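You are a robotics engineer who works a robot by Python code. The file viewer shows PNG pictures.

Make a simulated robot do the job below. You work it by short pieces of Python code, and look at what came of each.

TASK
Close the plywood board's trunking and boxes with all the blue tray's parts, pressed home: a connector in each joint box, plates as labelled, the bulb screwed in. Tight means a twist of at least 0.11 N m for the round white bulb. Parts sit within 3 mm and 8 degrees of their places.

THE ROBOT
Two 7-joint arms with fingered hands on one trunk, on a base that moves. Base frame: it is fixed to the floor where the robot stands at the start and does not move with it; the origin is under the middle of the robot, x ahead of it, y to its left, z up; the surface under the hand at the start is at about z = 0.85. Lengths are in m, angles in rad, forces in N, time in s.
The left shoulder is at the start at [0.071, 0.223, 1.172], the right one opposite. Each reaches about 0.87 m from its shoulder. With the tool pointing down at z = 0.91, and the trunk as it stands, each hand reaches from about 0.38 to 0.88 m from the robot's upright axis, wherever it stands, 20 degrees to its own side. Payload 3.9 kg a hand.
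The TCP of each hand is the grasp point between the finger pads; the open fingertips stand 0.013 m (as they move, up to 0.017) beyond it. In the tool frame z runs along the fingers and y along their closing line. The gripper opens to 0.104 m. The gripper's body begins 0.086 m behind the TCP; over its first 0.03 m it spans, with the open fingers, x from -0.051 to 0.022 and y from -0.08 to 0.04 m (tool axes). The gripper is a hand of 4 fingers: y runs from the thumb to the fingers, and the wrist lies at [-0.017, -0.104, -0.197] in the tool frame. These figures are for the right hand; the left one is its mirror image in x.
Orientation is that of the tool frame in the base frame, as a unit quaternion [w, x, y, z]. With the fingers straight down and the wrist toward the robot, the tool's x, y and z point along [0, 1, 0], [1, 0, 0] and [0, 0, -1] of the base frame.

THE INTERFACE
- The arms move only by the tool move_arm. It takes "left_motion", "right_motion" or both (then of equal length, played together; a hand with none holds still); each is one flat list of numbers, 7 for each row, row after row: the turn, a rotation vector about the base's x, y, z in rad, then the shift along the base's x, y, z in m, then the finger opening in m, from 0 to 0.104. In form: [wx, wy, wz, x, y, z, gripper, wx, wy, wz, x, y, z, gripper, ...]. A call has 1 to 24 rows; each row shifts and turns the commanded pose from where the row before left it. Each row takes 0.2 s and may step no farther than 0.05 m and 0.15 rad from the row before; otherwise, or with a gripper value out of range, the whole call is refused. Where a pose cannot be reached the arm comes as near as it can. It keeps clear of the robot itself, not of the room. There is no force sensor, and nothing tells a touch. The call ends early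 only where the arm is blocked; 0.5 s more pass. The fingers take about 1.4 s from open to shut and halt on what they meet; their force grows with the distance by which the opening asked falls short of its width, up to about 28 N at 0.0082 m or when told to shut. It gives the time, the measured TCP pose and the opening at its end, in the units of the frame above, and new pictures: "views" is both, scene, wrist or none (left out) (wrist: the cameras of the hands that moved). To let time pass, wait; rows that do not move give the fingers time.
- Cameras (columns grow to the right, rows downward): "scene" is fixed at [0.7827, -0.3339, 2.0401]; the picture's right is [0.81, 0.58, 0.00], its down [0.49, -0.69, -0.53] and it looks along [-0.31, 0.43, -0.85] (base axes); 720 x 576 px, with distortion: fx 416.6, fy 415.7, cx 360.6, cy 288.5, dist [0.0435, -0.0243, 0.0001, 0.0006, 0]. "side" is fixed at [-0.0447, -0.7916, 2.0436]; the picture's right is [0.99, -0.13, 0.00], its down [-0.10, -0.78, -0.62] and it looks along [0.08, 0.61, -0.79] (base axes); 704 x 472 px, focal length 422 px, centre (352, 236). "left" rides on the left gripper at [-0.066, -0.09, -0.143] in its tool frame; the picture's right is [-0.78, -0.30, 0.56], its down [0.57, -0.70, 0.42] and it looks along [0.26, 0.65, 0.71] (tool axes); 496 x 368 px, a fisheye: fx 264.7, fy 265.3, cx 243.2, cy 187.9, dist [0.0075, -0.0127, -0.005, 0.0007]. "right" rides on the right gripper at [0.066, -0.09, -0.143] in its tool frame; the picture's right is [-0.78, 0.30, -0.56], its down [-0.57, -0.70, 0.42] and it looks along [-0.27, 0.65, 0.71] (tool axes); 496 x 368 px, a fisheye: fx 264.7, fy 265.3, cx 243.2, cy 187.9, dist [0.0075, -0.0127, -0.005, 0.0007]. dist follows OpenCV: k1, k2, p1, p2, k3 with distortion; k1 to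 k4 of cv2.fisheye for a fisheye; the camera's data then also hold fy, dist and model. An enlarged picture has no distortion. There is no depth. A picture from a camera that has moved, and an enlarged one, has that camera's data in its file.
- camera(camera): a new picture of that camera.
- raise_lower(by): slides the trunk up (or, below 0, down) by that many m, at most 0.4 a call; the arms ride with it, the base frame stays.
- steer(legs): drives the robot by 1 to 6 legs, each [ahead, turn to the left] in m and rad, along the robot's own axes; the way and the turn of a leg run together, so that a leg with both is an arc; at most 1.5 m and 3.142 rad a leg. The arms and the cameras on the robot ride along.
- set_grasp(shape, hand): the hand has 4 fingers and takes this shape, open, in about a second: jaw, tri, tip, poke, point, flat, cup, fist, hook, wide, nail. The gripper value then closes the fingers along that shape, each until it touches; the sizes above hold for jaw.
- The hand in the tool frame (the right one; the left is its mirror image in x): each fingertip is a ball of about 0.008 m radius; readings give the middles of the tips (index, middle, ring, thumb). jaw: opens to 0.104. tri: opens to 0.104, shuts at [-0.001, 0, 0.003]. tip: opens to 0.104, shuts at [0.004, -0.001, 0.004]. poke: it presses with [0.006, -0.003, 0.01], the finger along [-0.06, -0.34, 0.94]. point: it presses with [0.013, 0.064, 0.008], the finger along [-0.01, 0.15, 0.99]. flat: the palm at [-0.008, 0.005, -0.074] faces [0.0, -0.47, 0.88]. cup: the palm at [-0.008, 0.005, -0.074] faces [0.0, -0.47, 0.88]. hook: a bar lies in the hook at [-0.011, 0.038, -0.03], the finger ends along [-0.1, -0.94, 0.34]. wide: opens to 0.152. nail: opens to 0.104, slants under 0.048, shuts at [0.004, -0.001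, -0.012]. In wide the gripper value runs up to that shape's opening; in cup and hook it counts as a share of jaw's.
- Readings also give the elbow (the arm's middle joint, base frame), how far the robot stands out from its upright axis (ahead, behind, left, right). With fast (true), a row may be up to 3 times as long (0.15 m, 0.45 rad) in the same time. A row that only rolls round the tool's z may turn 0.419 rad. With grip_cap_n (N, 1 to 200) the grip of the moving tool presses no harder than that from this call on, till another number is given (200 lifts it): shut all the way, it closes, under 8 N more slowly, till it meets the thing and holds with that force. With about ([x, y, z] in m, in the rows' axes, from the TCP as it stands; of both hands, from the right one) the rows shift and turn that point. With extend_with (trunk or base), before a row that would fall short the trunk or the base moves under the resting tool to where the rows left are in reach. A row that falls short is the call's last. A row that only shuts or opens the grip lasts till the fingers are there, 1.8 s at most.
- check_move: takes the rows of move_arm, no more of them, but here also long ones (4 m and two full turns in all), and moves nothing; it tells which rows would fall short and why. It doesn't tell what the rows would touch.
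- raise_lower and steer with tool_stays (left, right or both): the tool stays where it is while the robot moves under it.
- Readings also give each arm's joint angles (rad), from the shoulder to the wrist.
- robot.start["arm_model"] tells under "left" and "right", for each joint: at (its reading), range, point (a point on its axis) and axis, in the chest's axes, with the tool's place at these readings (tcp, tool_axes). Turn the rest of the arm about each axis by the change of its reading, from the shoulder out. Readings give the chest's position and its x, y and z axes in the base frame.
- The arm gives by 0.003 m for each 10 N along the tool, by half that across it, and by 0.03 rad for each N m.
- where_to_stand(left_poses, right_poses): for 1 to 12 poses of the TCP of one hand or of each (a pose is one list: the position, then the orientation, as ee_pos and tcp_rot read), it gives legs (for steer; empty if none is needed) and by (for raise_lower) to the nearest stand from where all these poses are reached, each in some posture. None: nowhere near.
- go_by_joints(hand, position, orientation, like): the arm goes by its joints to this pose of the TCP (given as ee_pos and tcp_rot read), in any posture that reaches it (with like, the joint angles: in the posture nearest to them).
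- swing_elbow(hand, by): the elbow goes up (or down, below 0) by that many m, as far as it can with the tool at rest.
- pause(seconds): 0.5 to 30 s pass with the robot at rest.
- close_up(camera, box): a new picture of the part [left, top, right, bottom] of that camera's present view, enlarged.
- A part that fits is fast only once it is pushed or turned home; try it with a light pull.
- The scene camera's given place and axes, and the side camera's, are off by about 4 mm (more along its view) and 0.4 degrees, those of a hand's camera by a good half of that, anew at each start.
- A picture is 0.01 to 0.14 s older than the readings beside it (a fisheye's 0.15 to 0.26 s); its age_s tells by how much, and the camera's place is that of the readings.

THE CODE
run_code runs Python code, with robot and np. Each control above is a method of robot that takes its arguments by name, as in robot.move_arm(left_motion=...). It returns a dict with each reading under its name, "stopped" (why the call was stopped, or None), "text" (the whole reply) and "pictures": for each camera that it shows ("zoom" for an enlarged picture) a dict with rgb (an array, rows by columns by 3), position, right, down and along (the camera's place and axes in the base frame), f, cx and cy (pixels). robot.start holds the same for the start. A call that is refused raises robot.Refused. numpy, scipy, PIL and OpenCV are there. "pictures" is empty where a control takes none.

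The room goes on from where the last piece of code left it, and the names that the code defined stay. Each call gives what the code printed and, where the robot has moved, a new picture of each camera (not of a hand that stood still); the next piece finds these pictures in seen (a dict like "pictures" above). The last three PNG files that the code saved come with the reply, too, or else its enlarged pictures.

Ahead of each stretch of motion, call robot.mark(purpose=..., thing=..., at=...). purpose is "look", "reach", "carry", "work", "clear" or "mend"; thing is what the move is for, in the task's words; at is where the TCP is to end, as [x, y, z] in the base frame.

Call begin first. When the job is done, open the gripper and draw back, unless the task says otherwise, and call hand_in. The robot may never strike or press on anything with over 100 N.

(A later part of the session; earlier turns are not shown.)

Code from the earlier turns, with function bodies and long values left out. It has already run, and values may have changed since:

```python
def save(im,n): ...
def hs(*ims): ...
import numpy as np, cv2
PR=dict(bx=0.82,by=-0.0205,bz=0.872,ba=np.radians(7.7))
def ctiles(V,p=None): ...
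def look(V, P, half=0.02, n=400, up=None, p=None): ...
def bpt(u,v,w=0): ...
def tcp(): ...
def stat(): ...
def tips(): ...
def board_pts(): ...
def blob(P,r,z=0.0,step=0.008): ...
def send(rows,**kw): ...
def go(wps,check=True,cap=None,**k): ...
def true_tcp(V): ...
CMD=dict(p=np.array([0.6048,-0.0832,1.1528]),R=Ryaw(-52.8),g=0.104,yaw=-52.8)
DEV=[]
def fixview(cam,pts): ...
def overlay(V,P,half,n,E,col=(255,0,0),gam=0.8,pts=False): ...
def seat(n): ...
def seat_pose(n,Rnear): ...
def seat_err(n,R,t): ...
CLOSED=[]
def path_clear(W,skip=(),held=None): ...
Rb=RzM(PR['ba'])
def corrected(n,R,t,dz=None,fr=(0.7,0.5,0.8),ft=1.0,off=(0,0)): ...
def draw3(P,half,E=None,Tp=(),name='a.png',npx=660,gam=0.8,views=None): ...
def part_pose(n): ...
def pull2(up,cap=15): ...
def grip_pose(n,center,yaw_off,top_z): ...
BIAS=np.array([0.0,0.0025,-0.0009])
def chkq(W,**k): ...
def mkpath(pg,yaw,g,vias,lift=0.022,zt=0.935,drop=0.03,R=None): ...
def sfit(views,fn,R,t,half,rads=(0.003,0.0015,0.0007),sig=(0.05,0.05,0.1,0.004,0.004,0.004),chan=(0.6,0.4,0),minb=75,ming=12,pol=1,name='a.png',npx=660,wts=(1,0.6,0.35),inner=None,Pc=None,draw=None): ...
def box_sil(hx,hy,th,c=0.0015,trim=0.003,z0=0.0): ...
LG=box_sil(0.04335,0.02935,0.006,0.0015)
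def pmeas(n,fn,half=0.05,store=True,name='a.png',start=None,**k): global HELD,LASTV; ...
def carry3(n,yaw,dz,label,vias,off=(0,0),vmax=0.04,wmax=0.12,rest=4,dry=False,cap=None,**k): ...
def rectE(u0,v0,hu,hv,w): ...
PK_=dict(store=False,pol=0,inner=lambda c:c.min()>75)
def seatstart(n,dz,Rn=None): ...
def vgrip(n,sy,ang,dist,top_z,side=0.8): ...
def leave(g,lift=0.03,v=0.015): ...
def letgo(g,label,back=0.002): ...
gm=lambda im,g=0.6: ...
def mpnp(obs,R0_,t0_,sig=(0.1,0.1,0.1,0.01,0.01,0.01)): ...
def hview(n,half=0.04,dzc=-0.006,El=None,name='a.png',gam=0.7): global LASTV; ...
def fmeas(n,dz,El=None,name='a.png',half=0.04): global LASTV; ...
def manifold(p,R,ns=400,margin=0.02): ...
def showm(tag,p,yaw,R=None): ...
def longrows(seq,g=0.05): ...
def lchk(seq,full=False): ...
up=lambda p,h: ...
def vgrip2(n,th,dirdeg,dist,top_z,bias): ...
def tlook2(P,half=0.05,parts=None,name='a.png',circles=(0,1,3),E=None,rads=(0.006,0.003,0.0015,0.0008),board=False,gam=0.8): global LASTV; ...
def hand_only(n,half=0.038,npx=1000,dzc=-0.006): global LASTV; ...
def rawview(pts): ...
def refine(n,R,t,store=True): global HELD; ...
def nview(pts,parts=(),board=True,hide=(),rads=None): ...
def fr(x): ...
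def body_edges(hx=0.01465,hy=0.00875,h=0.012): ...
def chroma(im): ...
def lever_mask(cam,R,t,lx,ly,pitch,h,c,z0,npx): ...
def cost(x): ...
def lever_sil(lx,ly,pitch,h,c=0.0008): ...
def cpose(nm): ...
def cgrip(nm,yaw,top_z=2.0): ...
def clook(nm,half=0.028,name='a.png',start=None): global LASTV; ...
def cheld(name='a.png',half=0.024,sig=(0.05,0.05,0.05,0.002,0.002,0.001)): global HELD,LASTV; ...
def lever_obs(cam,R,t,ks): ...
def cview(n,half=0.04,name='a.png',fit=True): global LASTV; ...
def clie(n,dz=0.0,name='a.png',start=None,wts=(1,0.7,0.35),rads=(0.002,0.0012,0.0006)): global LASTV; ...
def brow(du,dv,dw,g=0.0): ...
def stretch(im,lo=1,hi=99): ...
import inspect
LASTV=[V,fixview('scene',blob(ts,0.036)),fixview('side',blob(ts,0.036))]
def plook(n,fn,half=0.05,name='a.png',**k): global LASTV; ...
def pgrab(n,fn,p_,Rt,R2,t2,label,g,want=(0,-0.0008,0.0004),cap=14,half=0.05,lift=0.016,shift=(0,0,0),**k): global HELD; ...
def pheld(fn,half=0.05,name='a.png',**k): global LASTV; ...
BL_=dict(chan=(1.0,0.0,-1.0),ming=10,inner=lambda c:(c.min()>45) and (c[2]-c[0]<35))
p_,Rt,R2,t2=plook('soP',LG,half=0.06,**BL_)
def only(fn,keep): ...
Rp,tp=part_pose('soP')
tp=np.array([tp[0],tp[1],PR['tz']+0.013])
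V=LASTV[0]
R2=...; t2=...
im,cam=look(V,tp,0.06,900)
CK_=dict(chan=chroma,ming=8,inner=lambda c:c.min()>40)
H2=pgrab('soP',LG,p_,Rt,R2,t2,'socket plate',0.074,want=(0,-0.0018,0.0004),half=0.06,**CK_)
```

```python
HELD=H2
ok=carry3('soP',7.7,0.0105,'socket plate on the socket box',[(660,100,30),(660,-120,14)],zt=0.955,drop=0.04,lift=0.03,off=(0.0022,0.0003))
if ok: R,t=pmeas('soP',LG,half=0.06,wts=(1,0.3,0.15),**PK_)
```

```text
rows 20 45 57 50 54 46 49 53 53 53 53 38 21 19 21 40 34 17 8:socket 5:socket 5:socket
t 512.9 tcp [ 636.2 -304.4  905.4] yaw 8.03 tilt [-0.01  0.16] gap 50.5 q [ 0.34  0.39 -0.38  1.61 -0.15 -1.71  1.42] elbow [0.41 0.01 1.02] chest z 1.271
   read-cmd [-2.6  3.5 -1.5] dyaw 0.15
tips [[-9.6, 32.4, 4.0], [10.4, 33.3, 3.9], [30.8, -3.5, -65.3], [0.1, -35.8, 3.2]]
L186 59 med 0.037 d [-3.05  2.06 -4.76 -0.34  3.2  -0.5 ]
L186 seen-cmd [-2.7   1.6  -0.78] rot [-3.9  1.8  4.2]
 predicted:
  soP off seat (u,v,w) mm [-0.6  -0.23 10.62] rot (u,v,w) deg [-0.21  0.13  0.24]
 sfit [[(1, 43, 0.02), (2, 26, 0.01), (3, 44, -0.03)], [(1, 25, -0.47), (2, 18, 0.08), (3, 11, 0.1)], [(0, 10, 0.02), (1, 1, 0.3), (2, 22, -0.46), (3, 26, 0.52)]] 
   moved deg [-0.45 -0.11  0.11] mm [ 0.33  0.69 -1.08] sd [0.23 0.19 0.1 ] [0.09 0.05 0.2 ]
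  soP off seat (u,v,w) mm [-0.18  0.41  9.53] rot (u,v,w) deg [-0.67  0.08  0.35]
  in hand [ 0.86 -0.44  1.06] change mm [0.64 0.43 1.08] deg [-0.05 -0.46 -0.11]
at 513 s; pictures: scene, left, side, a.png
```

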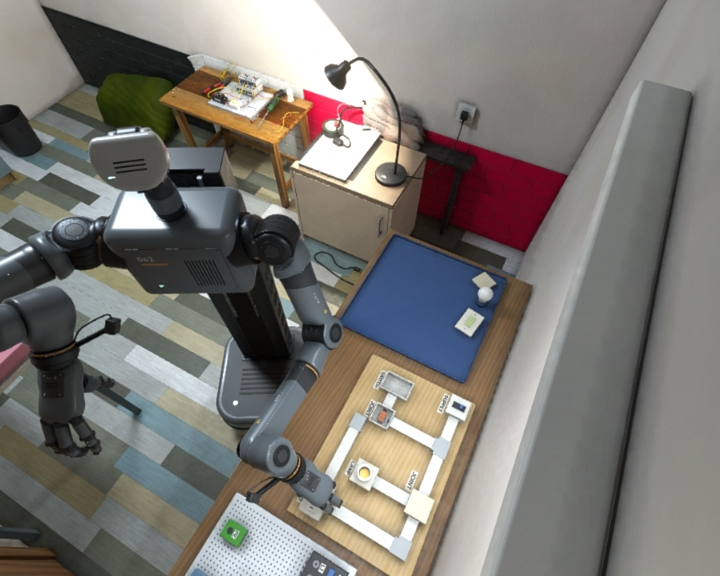

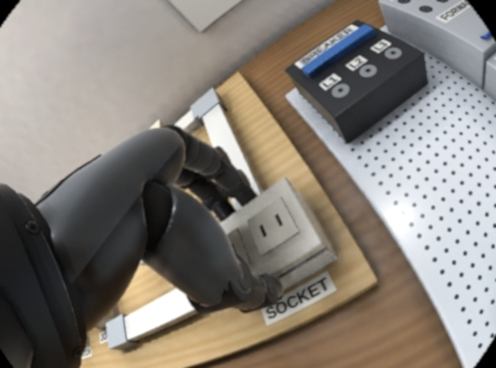

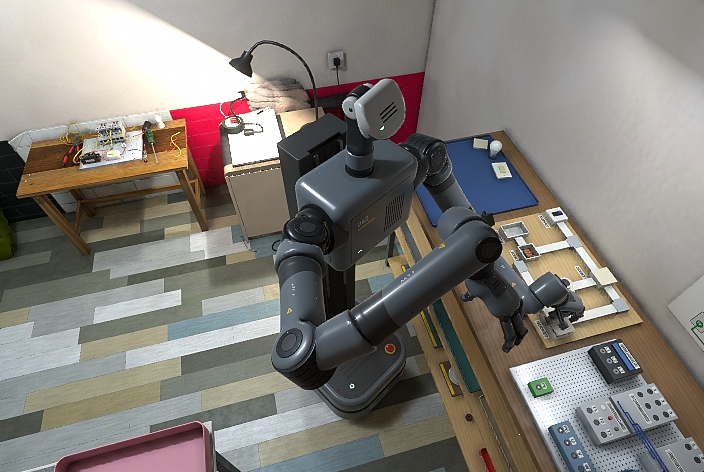

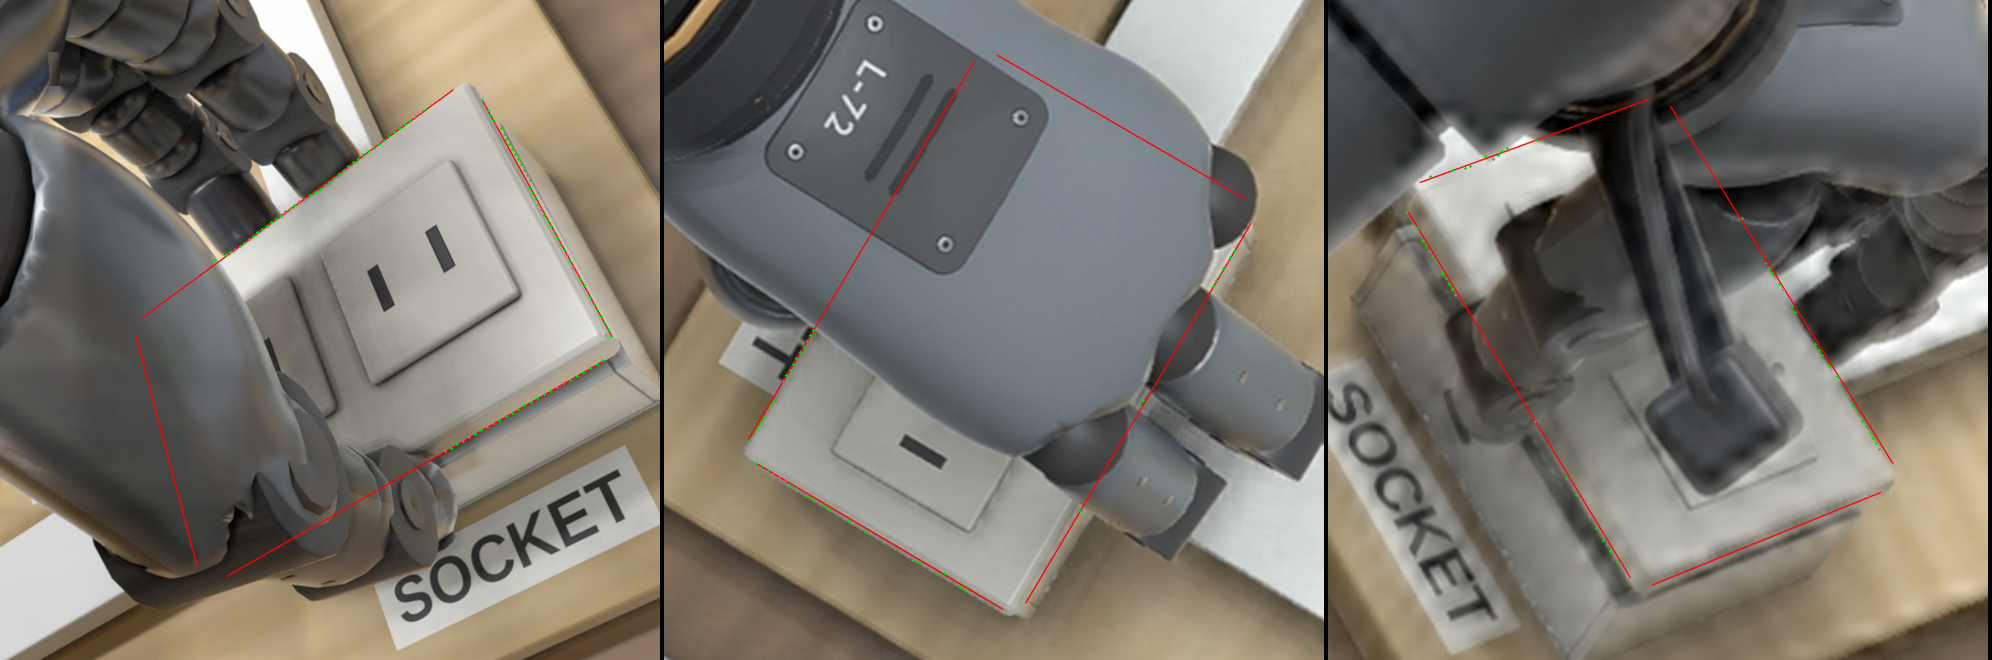

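```python
p_,Rt=true_tcp(LASTV[0]); Rh,th=Rt@HELD[0],p_+Rt@HELD[1]
u0,v0=seat('soP')[:2]
E=rectE(u0,v0,0.0279,0.0419,PR['hb'])+rectE(u0,v0,0.0279,0.0419,0.0)+[(bpt(u0+a*0.0279,v0+b*0.0419,0),bpt(u0+a*0.0279,v0+b*0.0419,PR['hb'])) for a in (-1,1) for b in (-1,1)]
draw3(bpt(u0-0.012,v0-0.025,0.022),0.035,E,name='a.png')
```

```text
at 513 s; pictures: a.png
```

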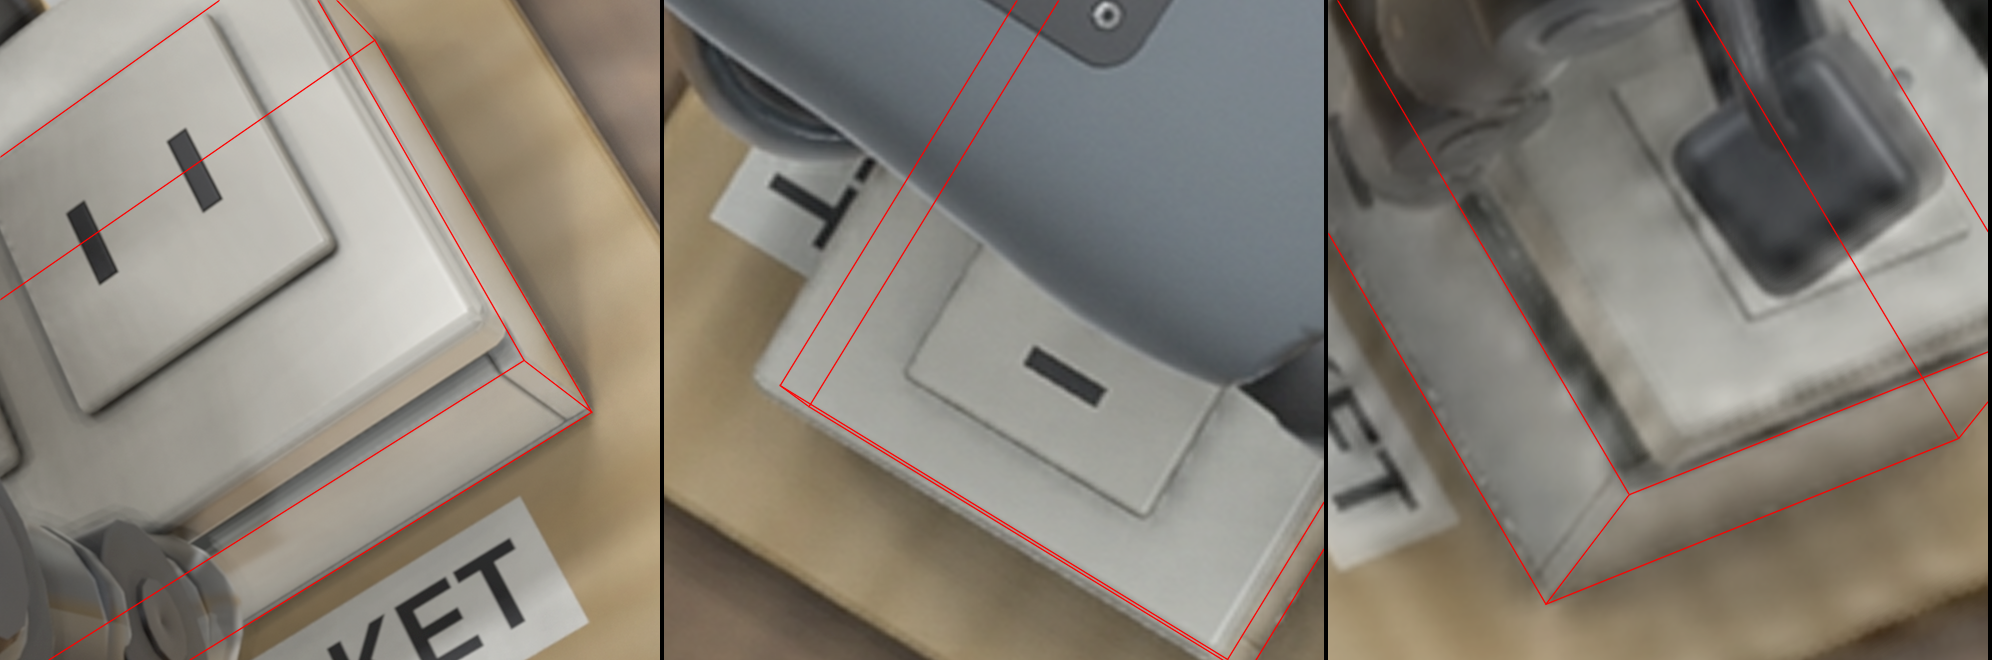

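```python
def hmeas(n,half=0.06,name='a.png',fn=None):
    """pose of the held plate from the registered hand view and the known grip"""
    global LASTV
    t=CMD['p']+BIAS+CMD['R']@HELD[1]; pe=blob(t,half*0.95)
    V=nview(np.concatenate([pe,board_pts()]),hide=(n,)); p,Rt=true_tcp(V); LASTV=[V]
    R,t=Rt@HELD[0],p+Rt@HELD[1]; seat_err(n,R,t)
    if fn is not None:
        C=ctiles(V,None)[0]['position']; E=[(t+R@a,t+R@b) for a,b,_ in fn(R.T@(C-t))]
        draw3(t,half,E,name=name,npx=760)
    return R,t
p1,R1=corrected('soP',Rh,th,0.0076,fr=(0.6,0.5,0.9),off=(0,0))
go([(p1,R1,0.0,0.003,CMD['yaw'])],rest=4)
R,t=hmeas('soP',fn=LG)
```

```text
t 514.2 tcp [ 636.5 -306.1  902.6] yaw 7.70 tilt [ 0.33 -0.14] gap 50.5 q [ 0.34  0.39 -0.38  1.6  -0.16 -1.7   1.42] elbow [0.41 0.01 1.02] chest z 1.271
   read-cmd [-2.8  1.5 -1.3] dyaw 0.04
L187 62 med 0.045 d [-1.82  0.69 -1.89  0.14  1.94 -1.14]
L187 seen-cmd [-2.21  0.4  -0.08] rot [-1.3  1.1  2.1]
  soP off seat (u,v,w) mm [ 0.32 -1.26  8.31] rot (u,v,w) deg [ 0.06  0.01 -0.1 ]
at 514 s; pictures: scene, side, a.png
```

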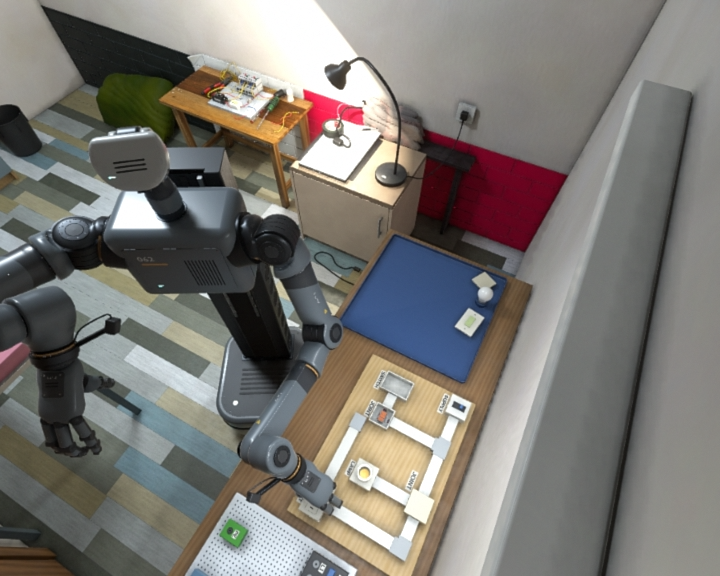

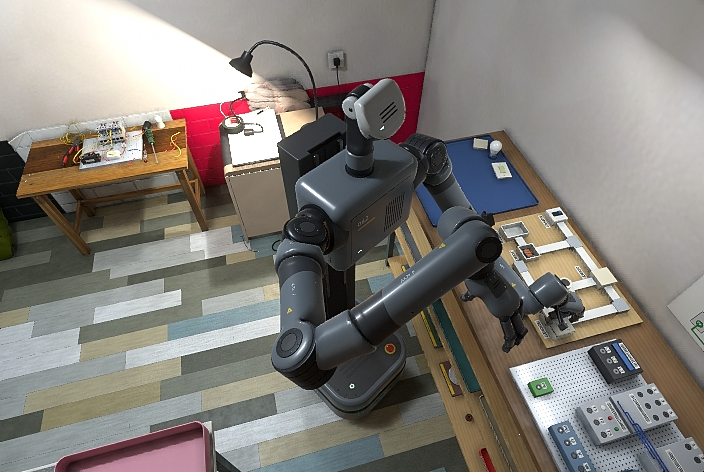

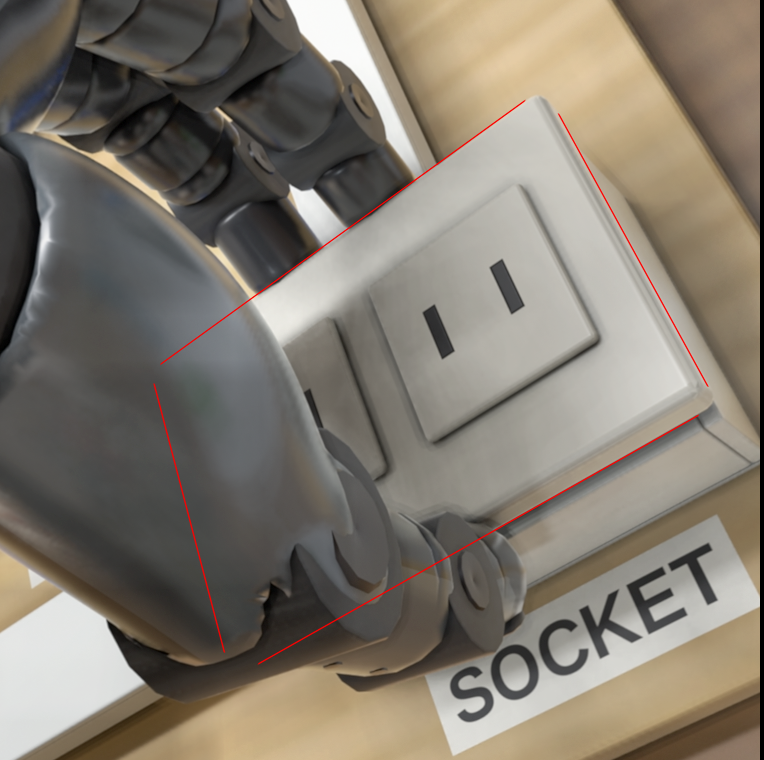

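```python
r0=tcp().copy()
send([brow(-0.2,0.9,-1.0)]+[brow(0,0,0)]*3); stat(); print('moved (uvw)',np.round(Rb.T@(tcp()-r0)*1000,2))
R,t=hmeas('soP')
```

```text
t 515.1 tcp [ 637.6 -304.3  902.4] yaw 7.70 tilt [ 0.33 -0.14] gap 50.5 q [ 0.34  0.39 -0.38  1.61 -0.16 -1.7   1.42] elbow [0.41 0.01 1.02] chest z 1.271
moved (uvw) [ 1.33  1.64 -0.2 ]
L188 60 med 0.032 d [-2.17  0.38 -1.3  -0.58  2.   -0.55]
L188 seen-cmd [-1.77  1.23 -0.12] rot [-0.7  1.5  2. ]
  soP off seat (u,v,w) mm [0.67 0.39 7.26] rot (u,v,w) deg [ 0.1   0.02 -0.11]
at 515 s; pictures: scene, side, 5763_zoom.png, 5764_zoom.png, 5765_zoom.png
```

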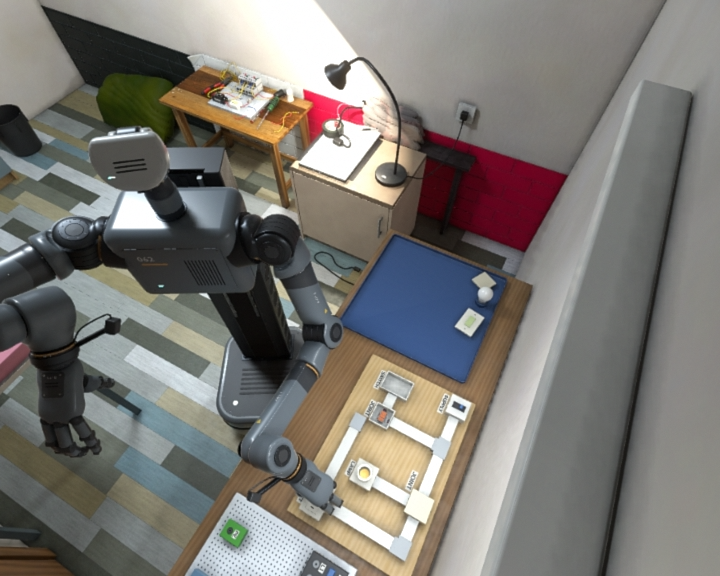

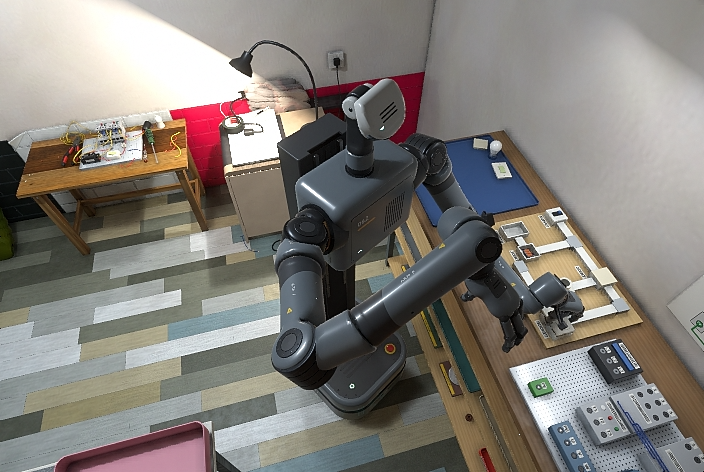

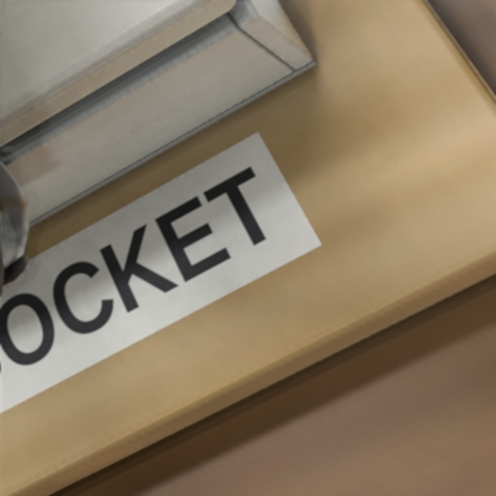

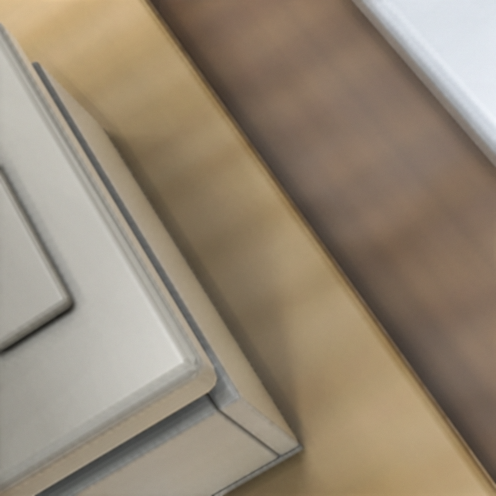

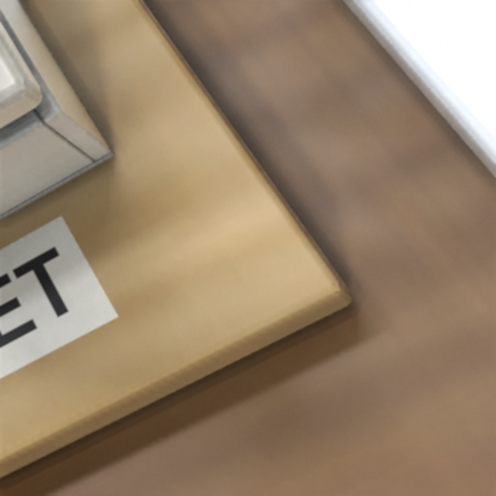

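```python
r0=tcp().copy()
send([brow(-0.4,0,-1.4),brow(0,0,-1.5)]+[brow(0,0,0)]*3); stat(); print('moved (uvw)',np.round(Rb.T@(tcp()-r0)*1000,2))
R,t=hmeas('soP',fn=LG)
```

```text
t 516.6 tcp [ 636.4 -304.5  898.7] yaw 7.70 tilt [ 0.33 -0.14] gap 51.1 q [ 0.33  0.39 -0.38  1.6  -0.16 -1.69  1.42] elbow [0.41 0.01 1.02] chest z 1.271
moved (uvw) [-1.22 -0.04 -3.7 ]
L189 65 med 0.047 d [-2.92  0.83 -0.07  0.22  1.75 -0.84]
L189 seen-cmd [-1.9   0.36 -0.25] rot [-0.1  2.7  1.3]
  soP off seat (u,v,w) mm [ 0.02 -0.45  4.23] rot (u,v,w) deg [ 0.14  0.09 -0.14]
at 517 s; pictures: scene, left, side, a.png
```

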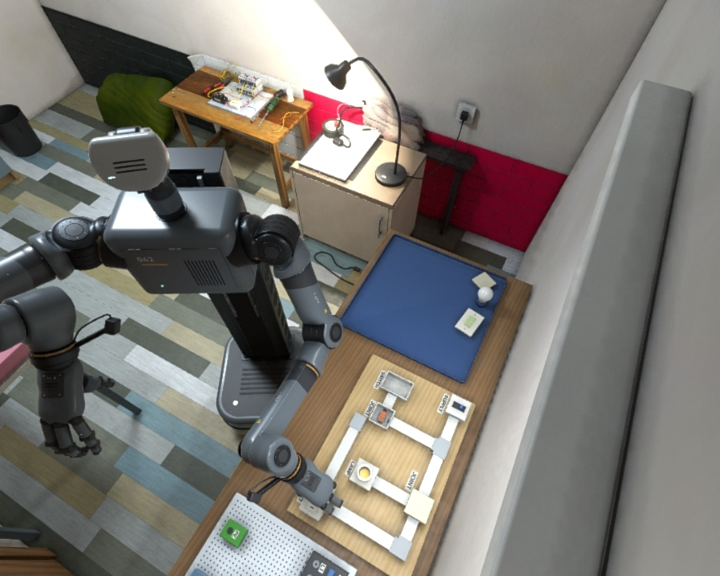

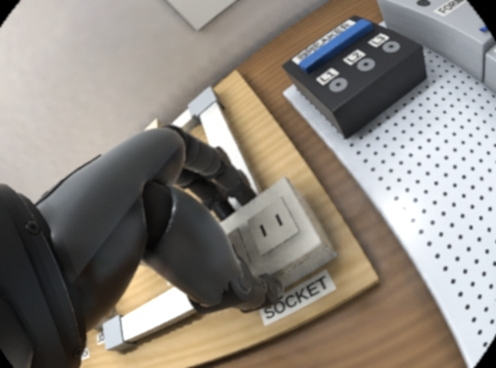

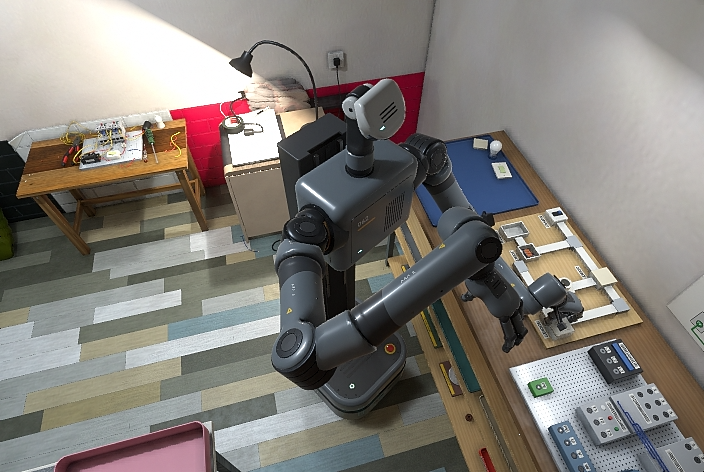

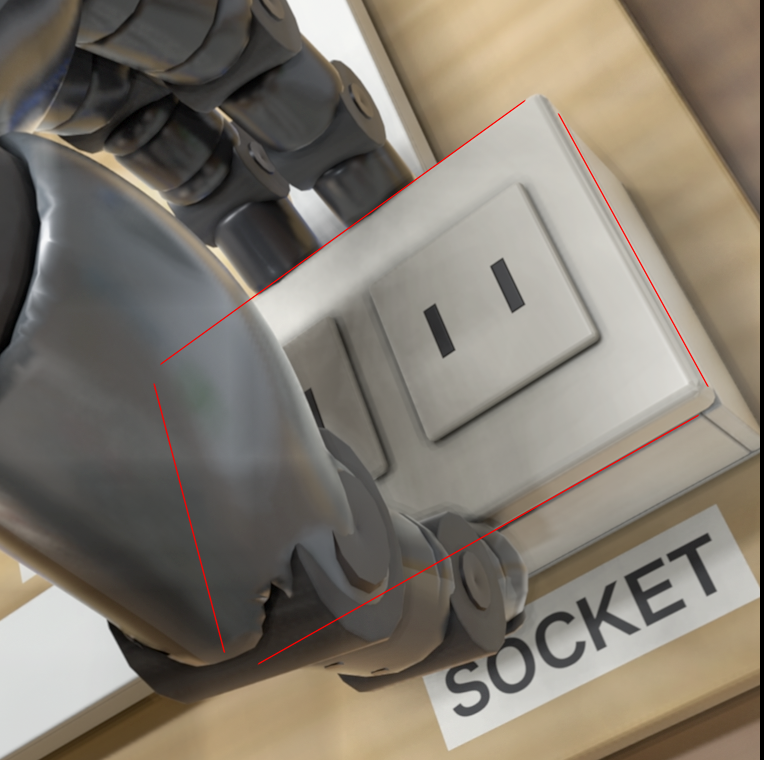

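```python
def press_plate(n,label,down,side=(0,0),cap=24):
    robot.mark(purpose='work',thing=label+', pressed home',at=[float(x) for x in up(CMD['p'],-0.0035)])
    k=int(np.ceil(down/3.0))
    send([brow(side[0],side[1],-down/k)]+[brow(0,0,-down/k)]*(k-1)+[brow(0,0,0)]*3,grip_cap_n=cap); stat(); tips(); gv=DEV[-1][2]; print('give %.1f'%(gv*1000))
    return gv
def snap(n,half=0.055):
    ts=seatstart(n,0.0008)[1]; pe=blob(ts,half)
    return [look(fixview(c,pe),ts,half,480)[0] for c in ('scene','side')]
gv=press_plate('soP','socket plate',15.0,side=(0,0.3))
im1=snap('soP')
if gv>0.008:
    robot.mark(purpose='work',thing='socket plate, light pull to check it',at=[float(x) for x in up(CMD['p'],gv+0.002)])
    pull2(gv+0.0038,cap=15); tips()
    im2=snap('soP'); save(hs(im1[0],im2[0],im1[1],im2[1]),'b.png')
    R,t=hmeas('soP',fn=LG)
```

```text
t 518.3 tcp [ 637.5 -305.6  896.2] yaw 7.54 tilt [-0.04 -0.57] gap 48.6 q [ 0.33  0.39 -0.38  1.59 -0.17 -1.67  1.43] elbow [0.41 0.02 1.02] chest z 1.270
tips [[-9.6, 32.4, 4.0], [10.4, 33.3, 3.9], [29.2, -3.9, -63.6], [0.1, -35.4, 3.4]]
give 11.2
t 519.6 tcp [ 636.3 -304.6  898. ] yaw 7.54 tilt [ 0.25 -0.06] gap 49.3 q [ 0.33  0.39 -0.38  1.61 -0.16 -1.69  1.42] elbow [0.41 0.02 1.02] chest z 1.271
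   give -2.0
tips [[-9.6, 32.4, 4.0], [10.4, 33.3, 3.9], [29.2, -3.9, -63.6], [-1.0, -36.5, 2.6]]
L190 62 med 0.064 d [ 0.91  4.02 -0.15  0.14  2.35 -0.71]
L190 seen-cmd [-2.28  0.76 -0.55] rot [-3.4  1.1 -2.1]
  soP off seat (u,v,w) mm [-0.3   0.3   3.91] rot (u,v,w) deg [-0.06  0.02 -0.34]
at 520 s; pictures: scene, side, b.png, a.png
```

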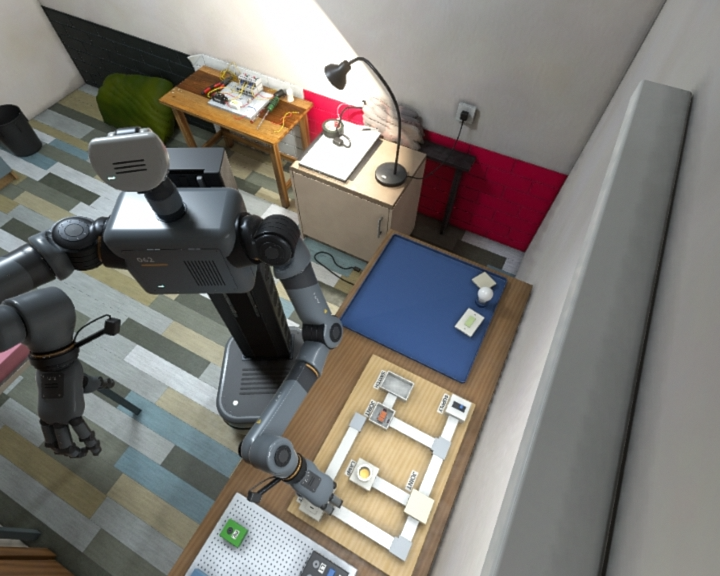

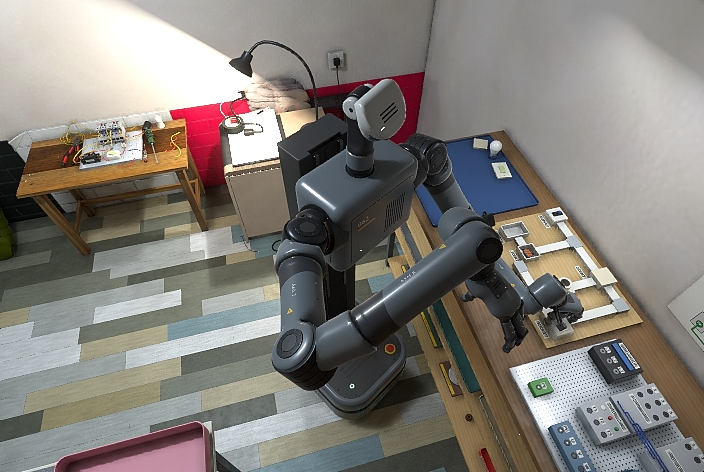

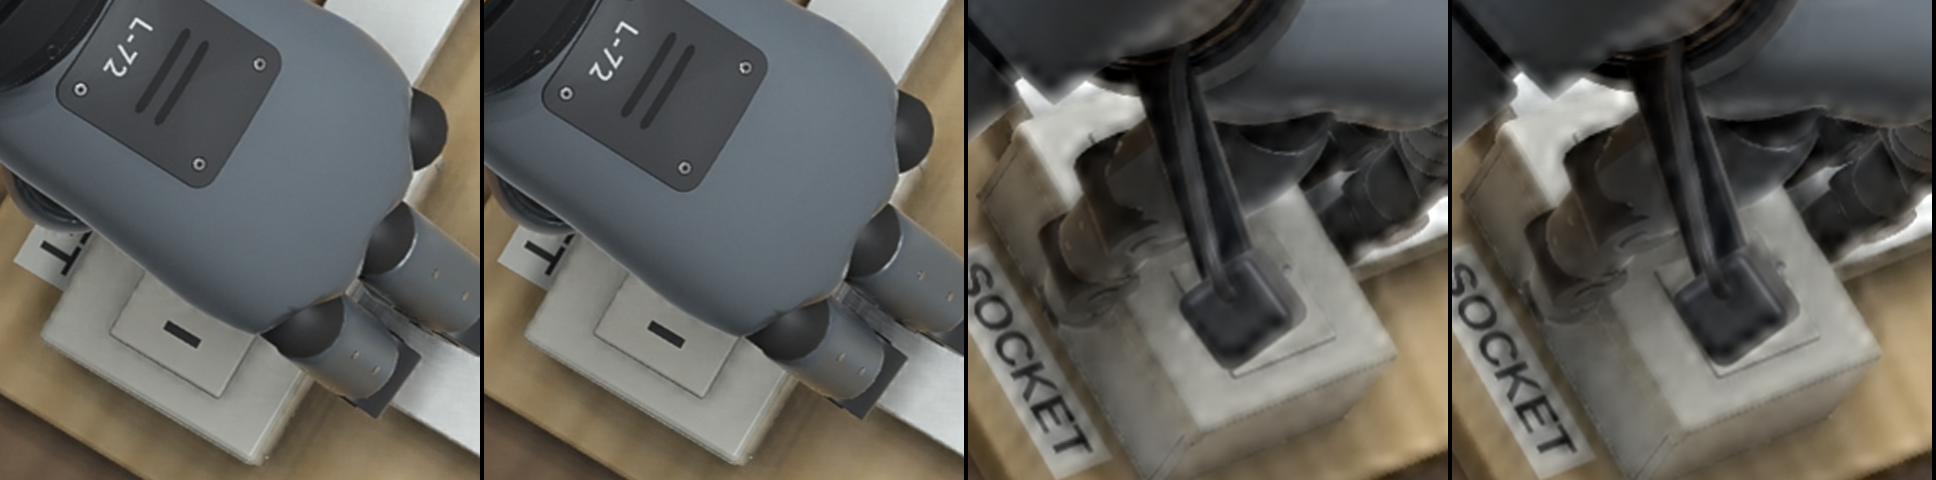

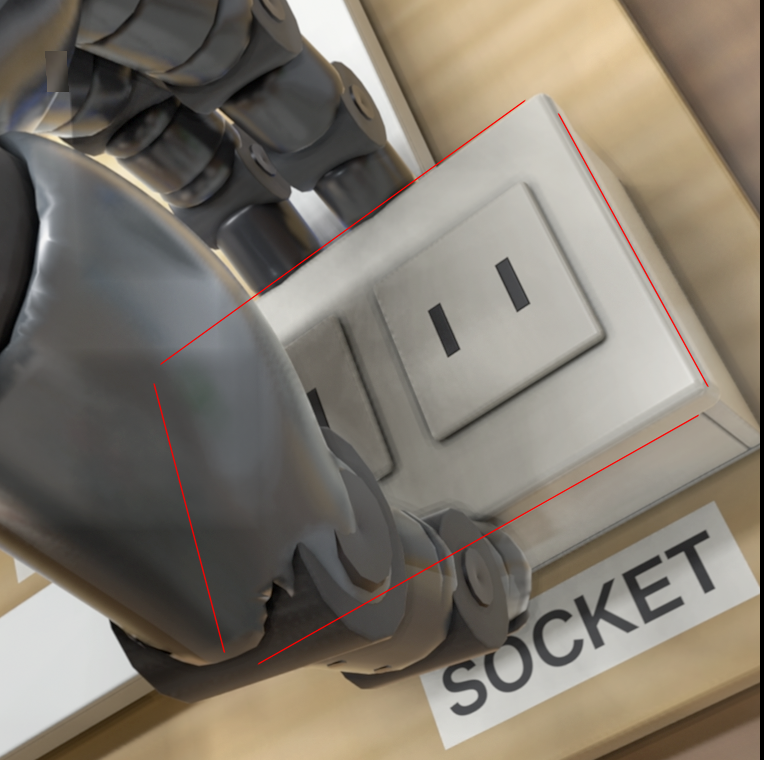

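```python
Rs,ts=seatstart('soP',0.0010); pe=blob(ts,0.057)
Vs=[LASTV[0],fixview('scene',pe),fixview('side',pe)]
u0,v0=seat('soP')[:2]
def plateE(n,dz,hu,hv):
    u0,v0=seat(n)[:2]; w=seat(n)[2]+dz
    return rectE(u0,v0,hu-0.0005,hv-0.0005,w-0.0005)+rectE(u0,v0,hu-0.0005,hv-0.0005,w-0.0055)
ims=[]
P=bpt(u0-0.024,v0-0.036,0.024)
for W in (Vs[0],Vs[2]):
    im,cam=look(W,P,0.018,480); ims.append((255*(im/255.)**0.9).astype(np.uint8))
    ims.append(np.ascontiguousarray(overlay(W,P,0.018,480,plateE('soP',0.001,0.0294,0.0434)+rectE(u0,v0,0.0279,0.0419,0.0),gam=0.9)))
save(hs(*ims),'a.png')
```

```text
at 520 s; pictures: a.png
```

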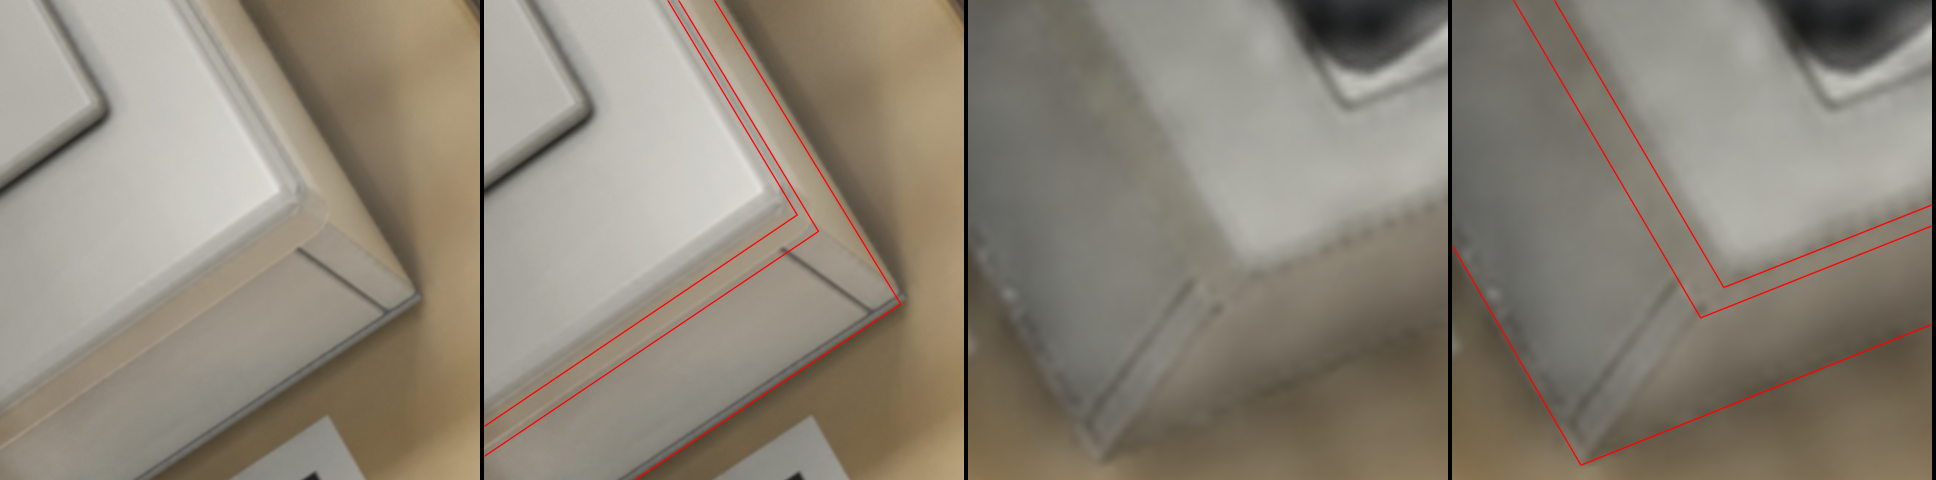

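```python
pull2(0.0016,cap=15)
im3=snap('soP'); save(hs(im2[0],im3[0],im2[1],im3[1]),'b.png')
R,t=hmeas('soP',fn=LG)
import cv2
def shift_of(a,b,box):
    x0,y0,x1,y1=box; A=cv2.cvtColor(a,cv2.COLOR_RGB2GRAY)[y0:y1,x0:x1].astype(np.float32); B=cv2.cvtColor(b,cv2.COLOR_RGB2GRAY)[y0:y1,x0:x1].astype(np.float32)
    w=np.eye(2,3,dtype=np.float32)
    try: cc,w=cv2.findTransformECC(A,B,w,cv2.MOTION_TRANSLATION,(3,200,1e-6),None,5)
    except Exception as e: return None
    return np.round(w[:,2]*110/480,2),round(cc,3)
for a,b in ((im1,im2),(im2,im3)):
    print('scene',shift_of(a[0],b[0],(130,300,230,400)),'side',shift_of(a[1],b[1],(330,300,440,390)))
```

```text
t 520.5 tcp [ 636.3 -304.6  898.3] yaw 7.62 tilt [ 0.41 -0.05] gap 49.3 q [ 0.33  0.39 -0.38  1.61 -0.16 -1.69  1.42] elbow [0.41 0.01 1.02] chest z 1.271
   give -3.3
L191 63 med 0.082 d [ 0.21  4.21 -0.42  0.66  2.3  -0.57]
L191 seen-cmd [-2.25  0.37 -0.92] rot [-3.5  1.7 -1.6]
  soP off seat (u,v,w) mm [-0.33 -0.09  5.13] rot (u,v,w) deg [-0.06  0.06 -0.31]
scene (array([0.  , 0.02], dtype=float32), 0.992) side (array([0.41, 0.06], dtype=float32), 0.916)
scene (array([-0.01,  0.02], dtype=float32), 0.996) side (array([0.18, 0.08], dtype=float32), 0.966)
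at 521 s; pictures: scene, side, b.png, a.png
```

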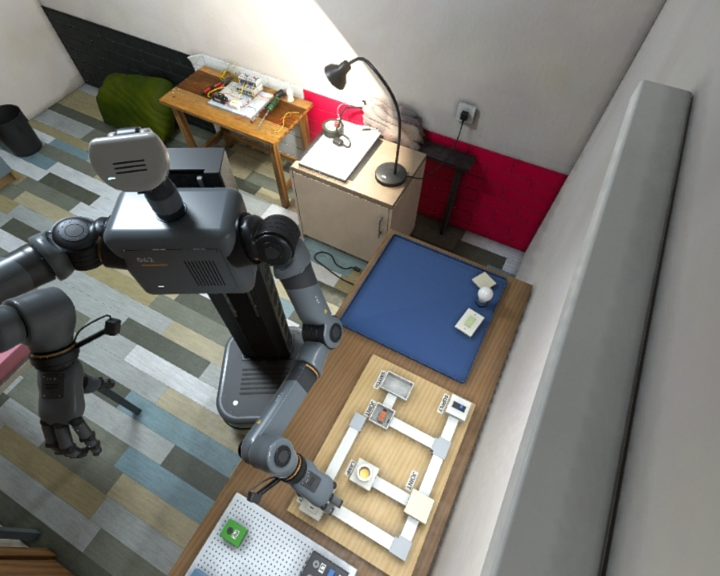

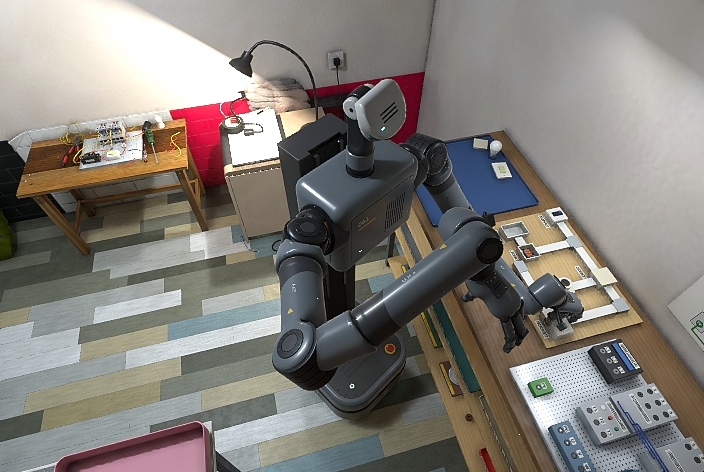

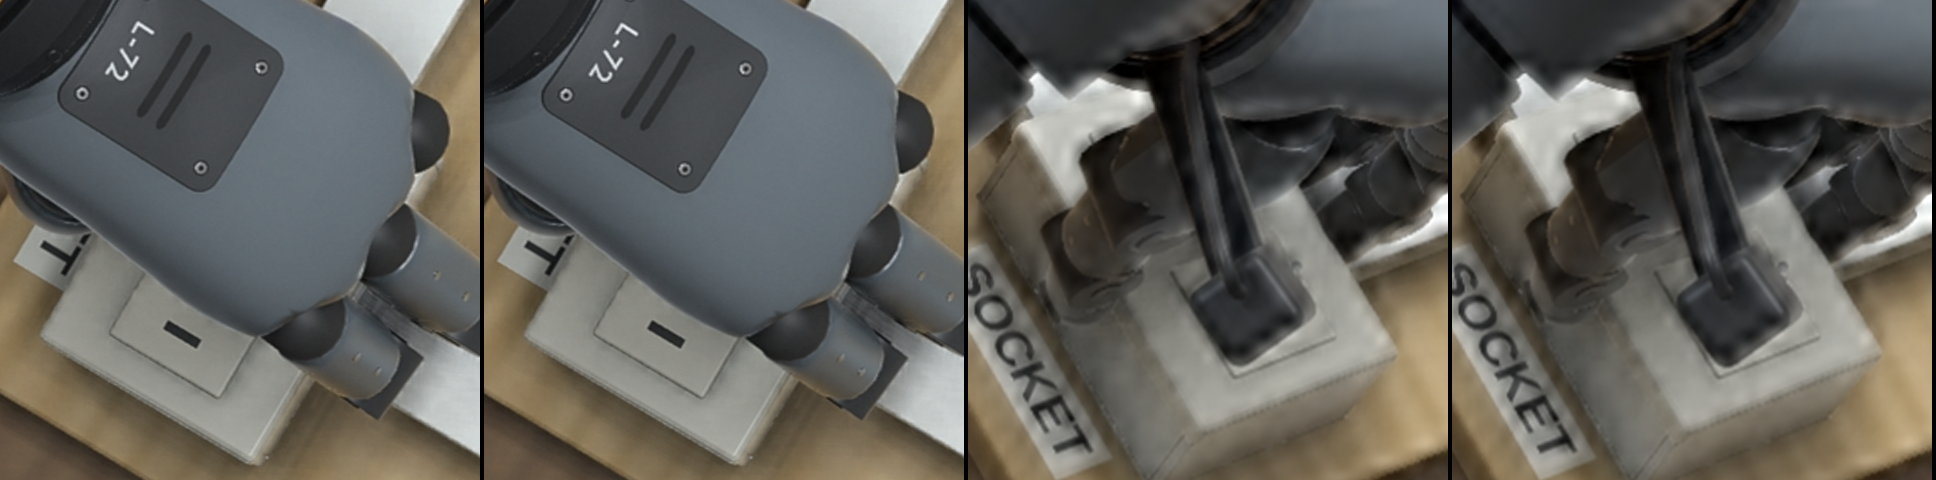

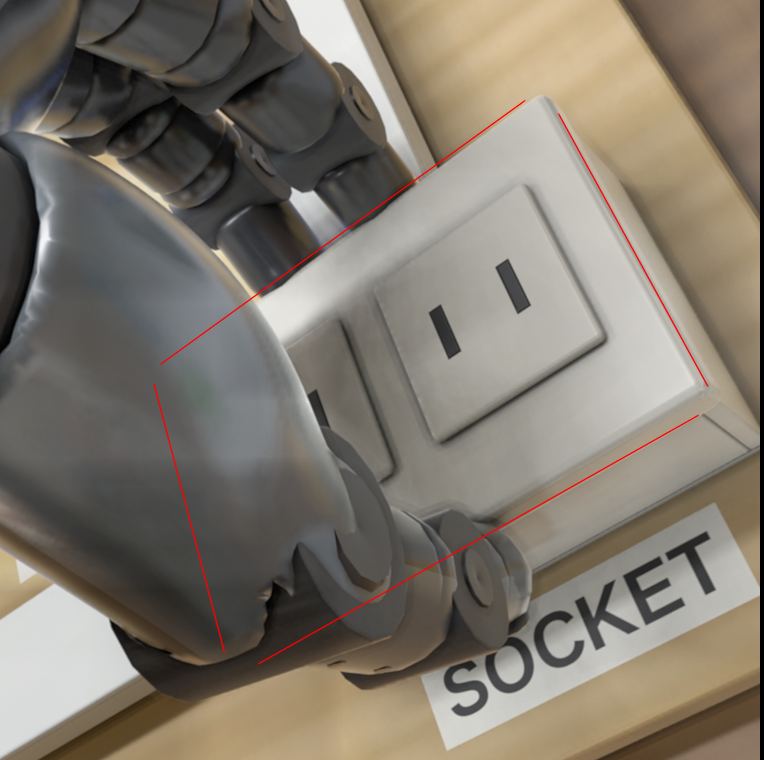

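```python
CLOSED.append('socket')
pg,Rg,yaw=grip_pose('swP',(0,0),-90,0.0)
letgo(0.068,'socket plate',back=0.002)
robot.mark(purpose='reach',thing='switch plate',at=[float(x) for x in pg])
W=mkpath(up(pg,0.020)-BIAS,yaw,0.070,[(670,-120,6),(700,130,2)],lift=0.04,zt=0.955,drop=0.028)
W[0]=(W[0][0],W[0][1],0.068,0.016,W[0][4])
path_clear(W)
ok,msg=chkq(W); print(ok,msg)
if ok:
    go(W,check=False,rest=4,cap=22); tips()
    p_,Rt,R2,t2=plook('swP',LG,half=0.06,**CK_)
    ims=[]
    for n,hu,hv in (('soP',0.0294,0.0434),('jl1',0.0294,0.0294)):
        ts=seat_pose(n,np.eye(3))[1]; W_=fixview('side',blob(ts,0.057))
        ims.append(np.ascontiguousarray(overlay(W_,ts,0.055,800,plateE(n,0.001,hu,hv),gam=0.9)))
    save(hs(*ims),'b.png')
```

```text
rows 23 5:socket 17 30 36 15 18 31 62 55 55 55 55 60 62 67 66 57 46 37 23 15 12 12
True 
t 527.7 tcp [710.4 368.5 887.9] yaw -2.75 tilt [-0.08 -0.08] gap 72.2 q [-0.82  0.59  0.89  1.62  1.01 -0.88 -0.03] elbow [0.26 0.31 1.11] chest z 1.270
   read-cmd [-1.9  2.8  0.2] dyaw 0.16
tips [[-11.4, 42.0, 4.9], [11.4, 43.6, 3.9], [29.8, -6.8, -54.8], [-0.1, -44.2, 2.5]]
 sfit [[(1, 43, -0.0), (2, 39, 0.0), (3, 54, 0.01)]] 
   moved deg [ 0.06 -0.   -0.18] mm [ 2.02 -1.37 -0.2 ] sd [0.1  0.11 0.07] [0.1  0.04 0.2 ]
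  in tool [ 1.93  1.26 20.86] yaw 86.91
at 528 s; pictures: scene, left, side, a.png, b.png
```

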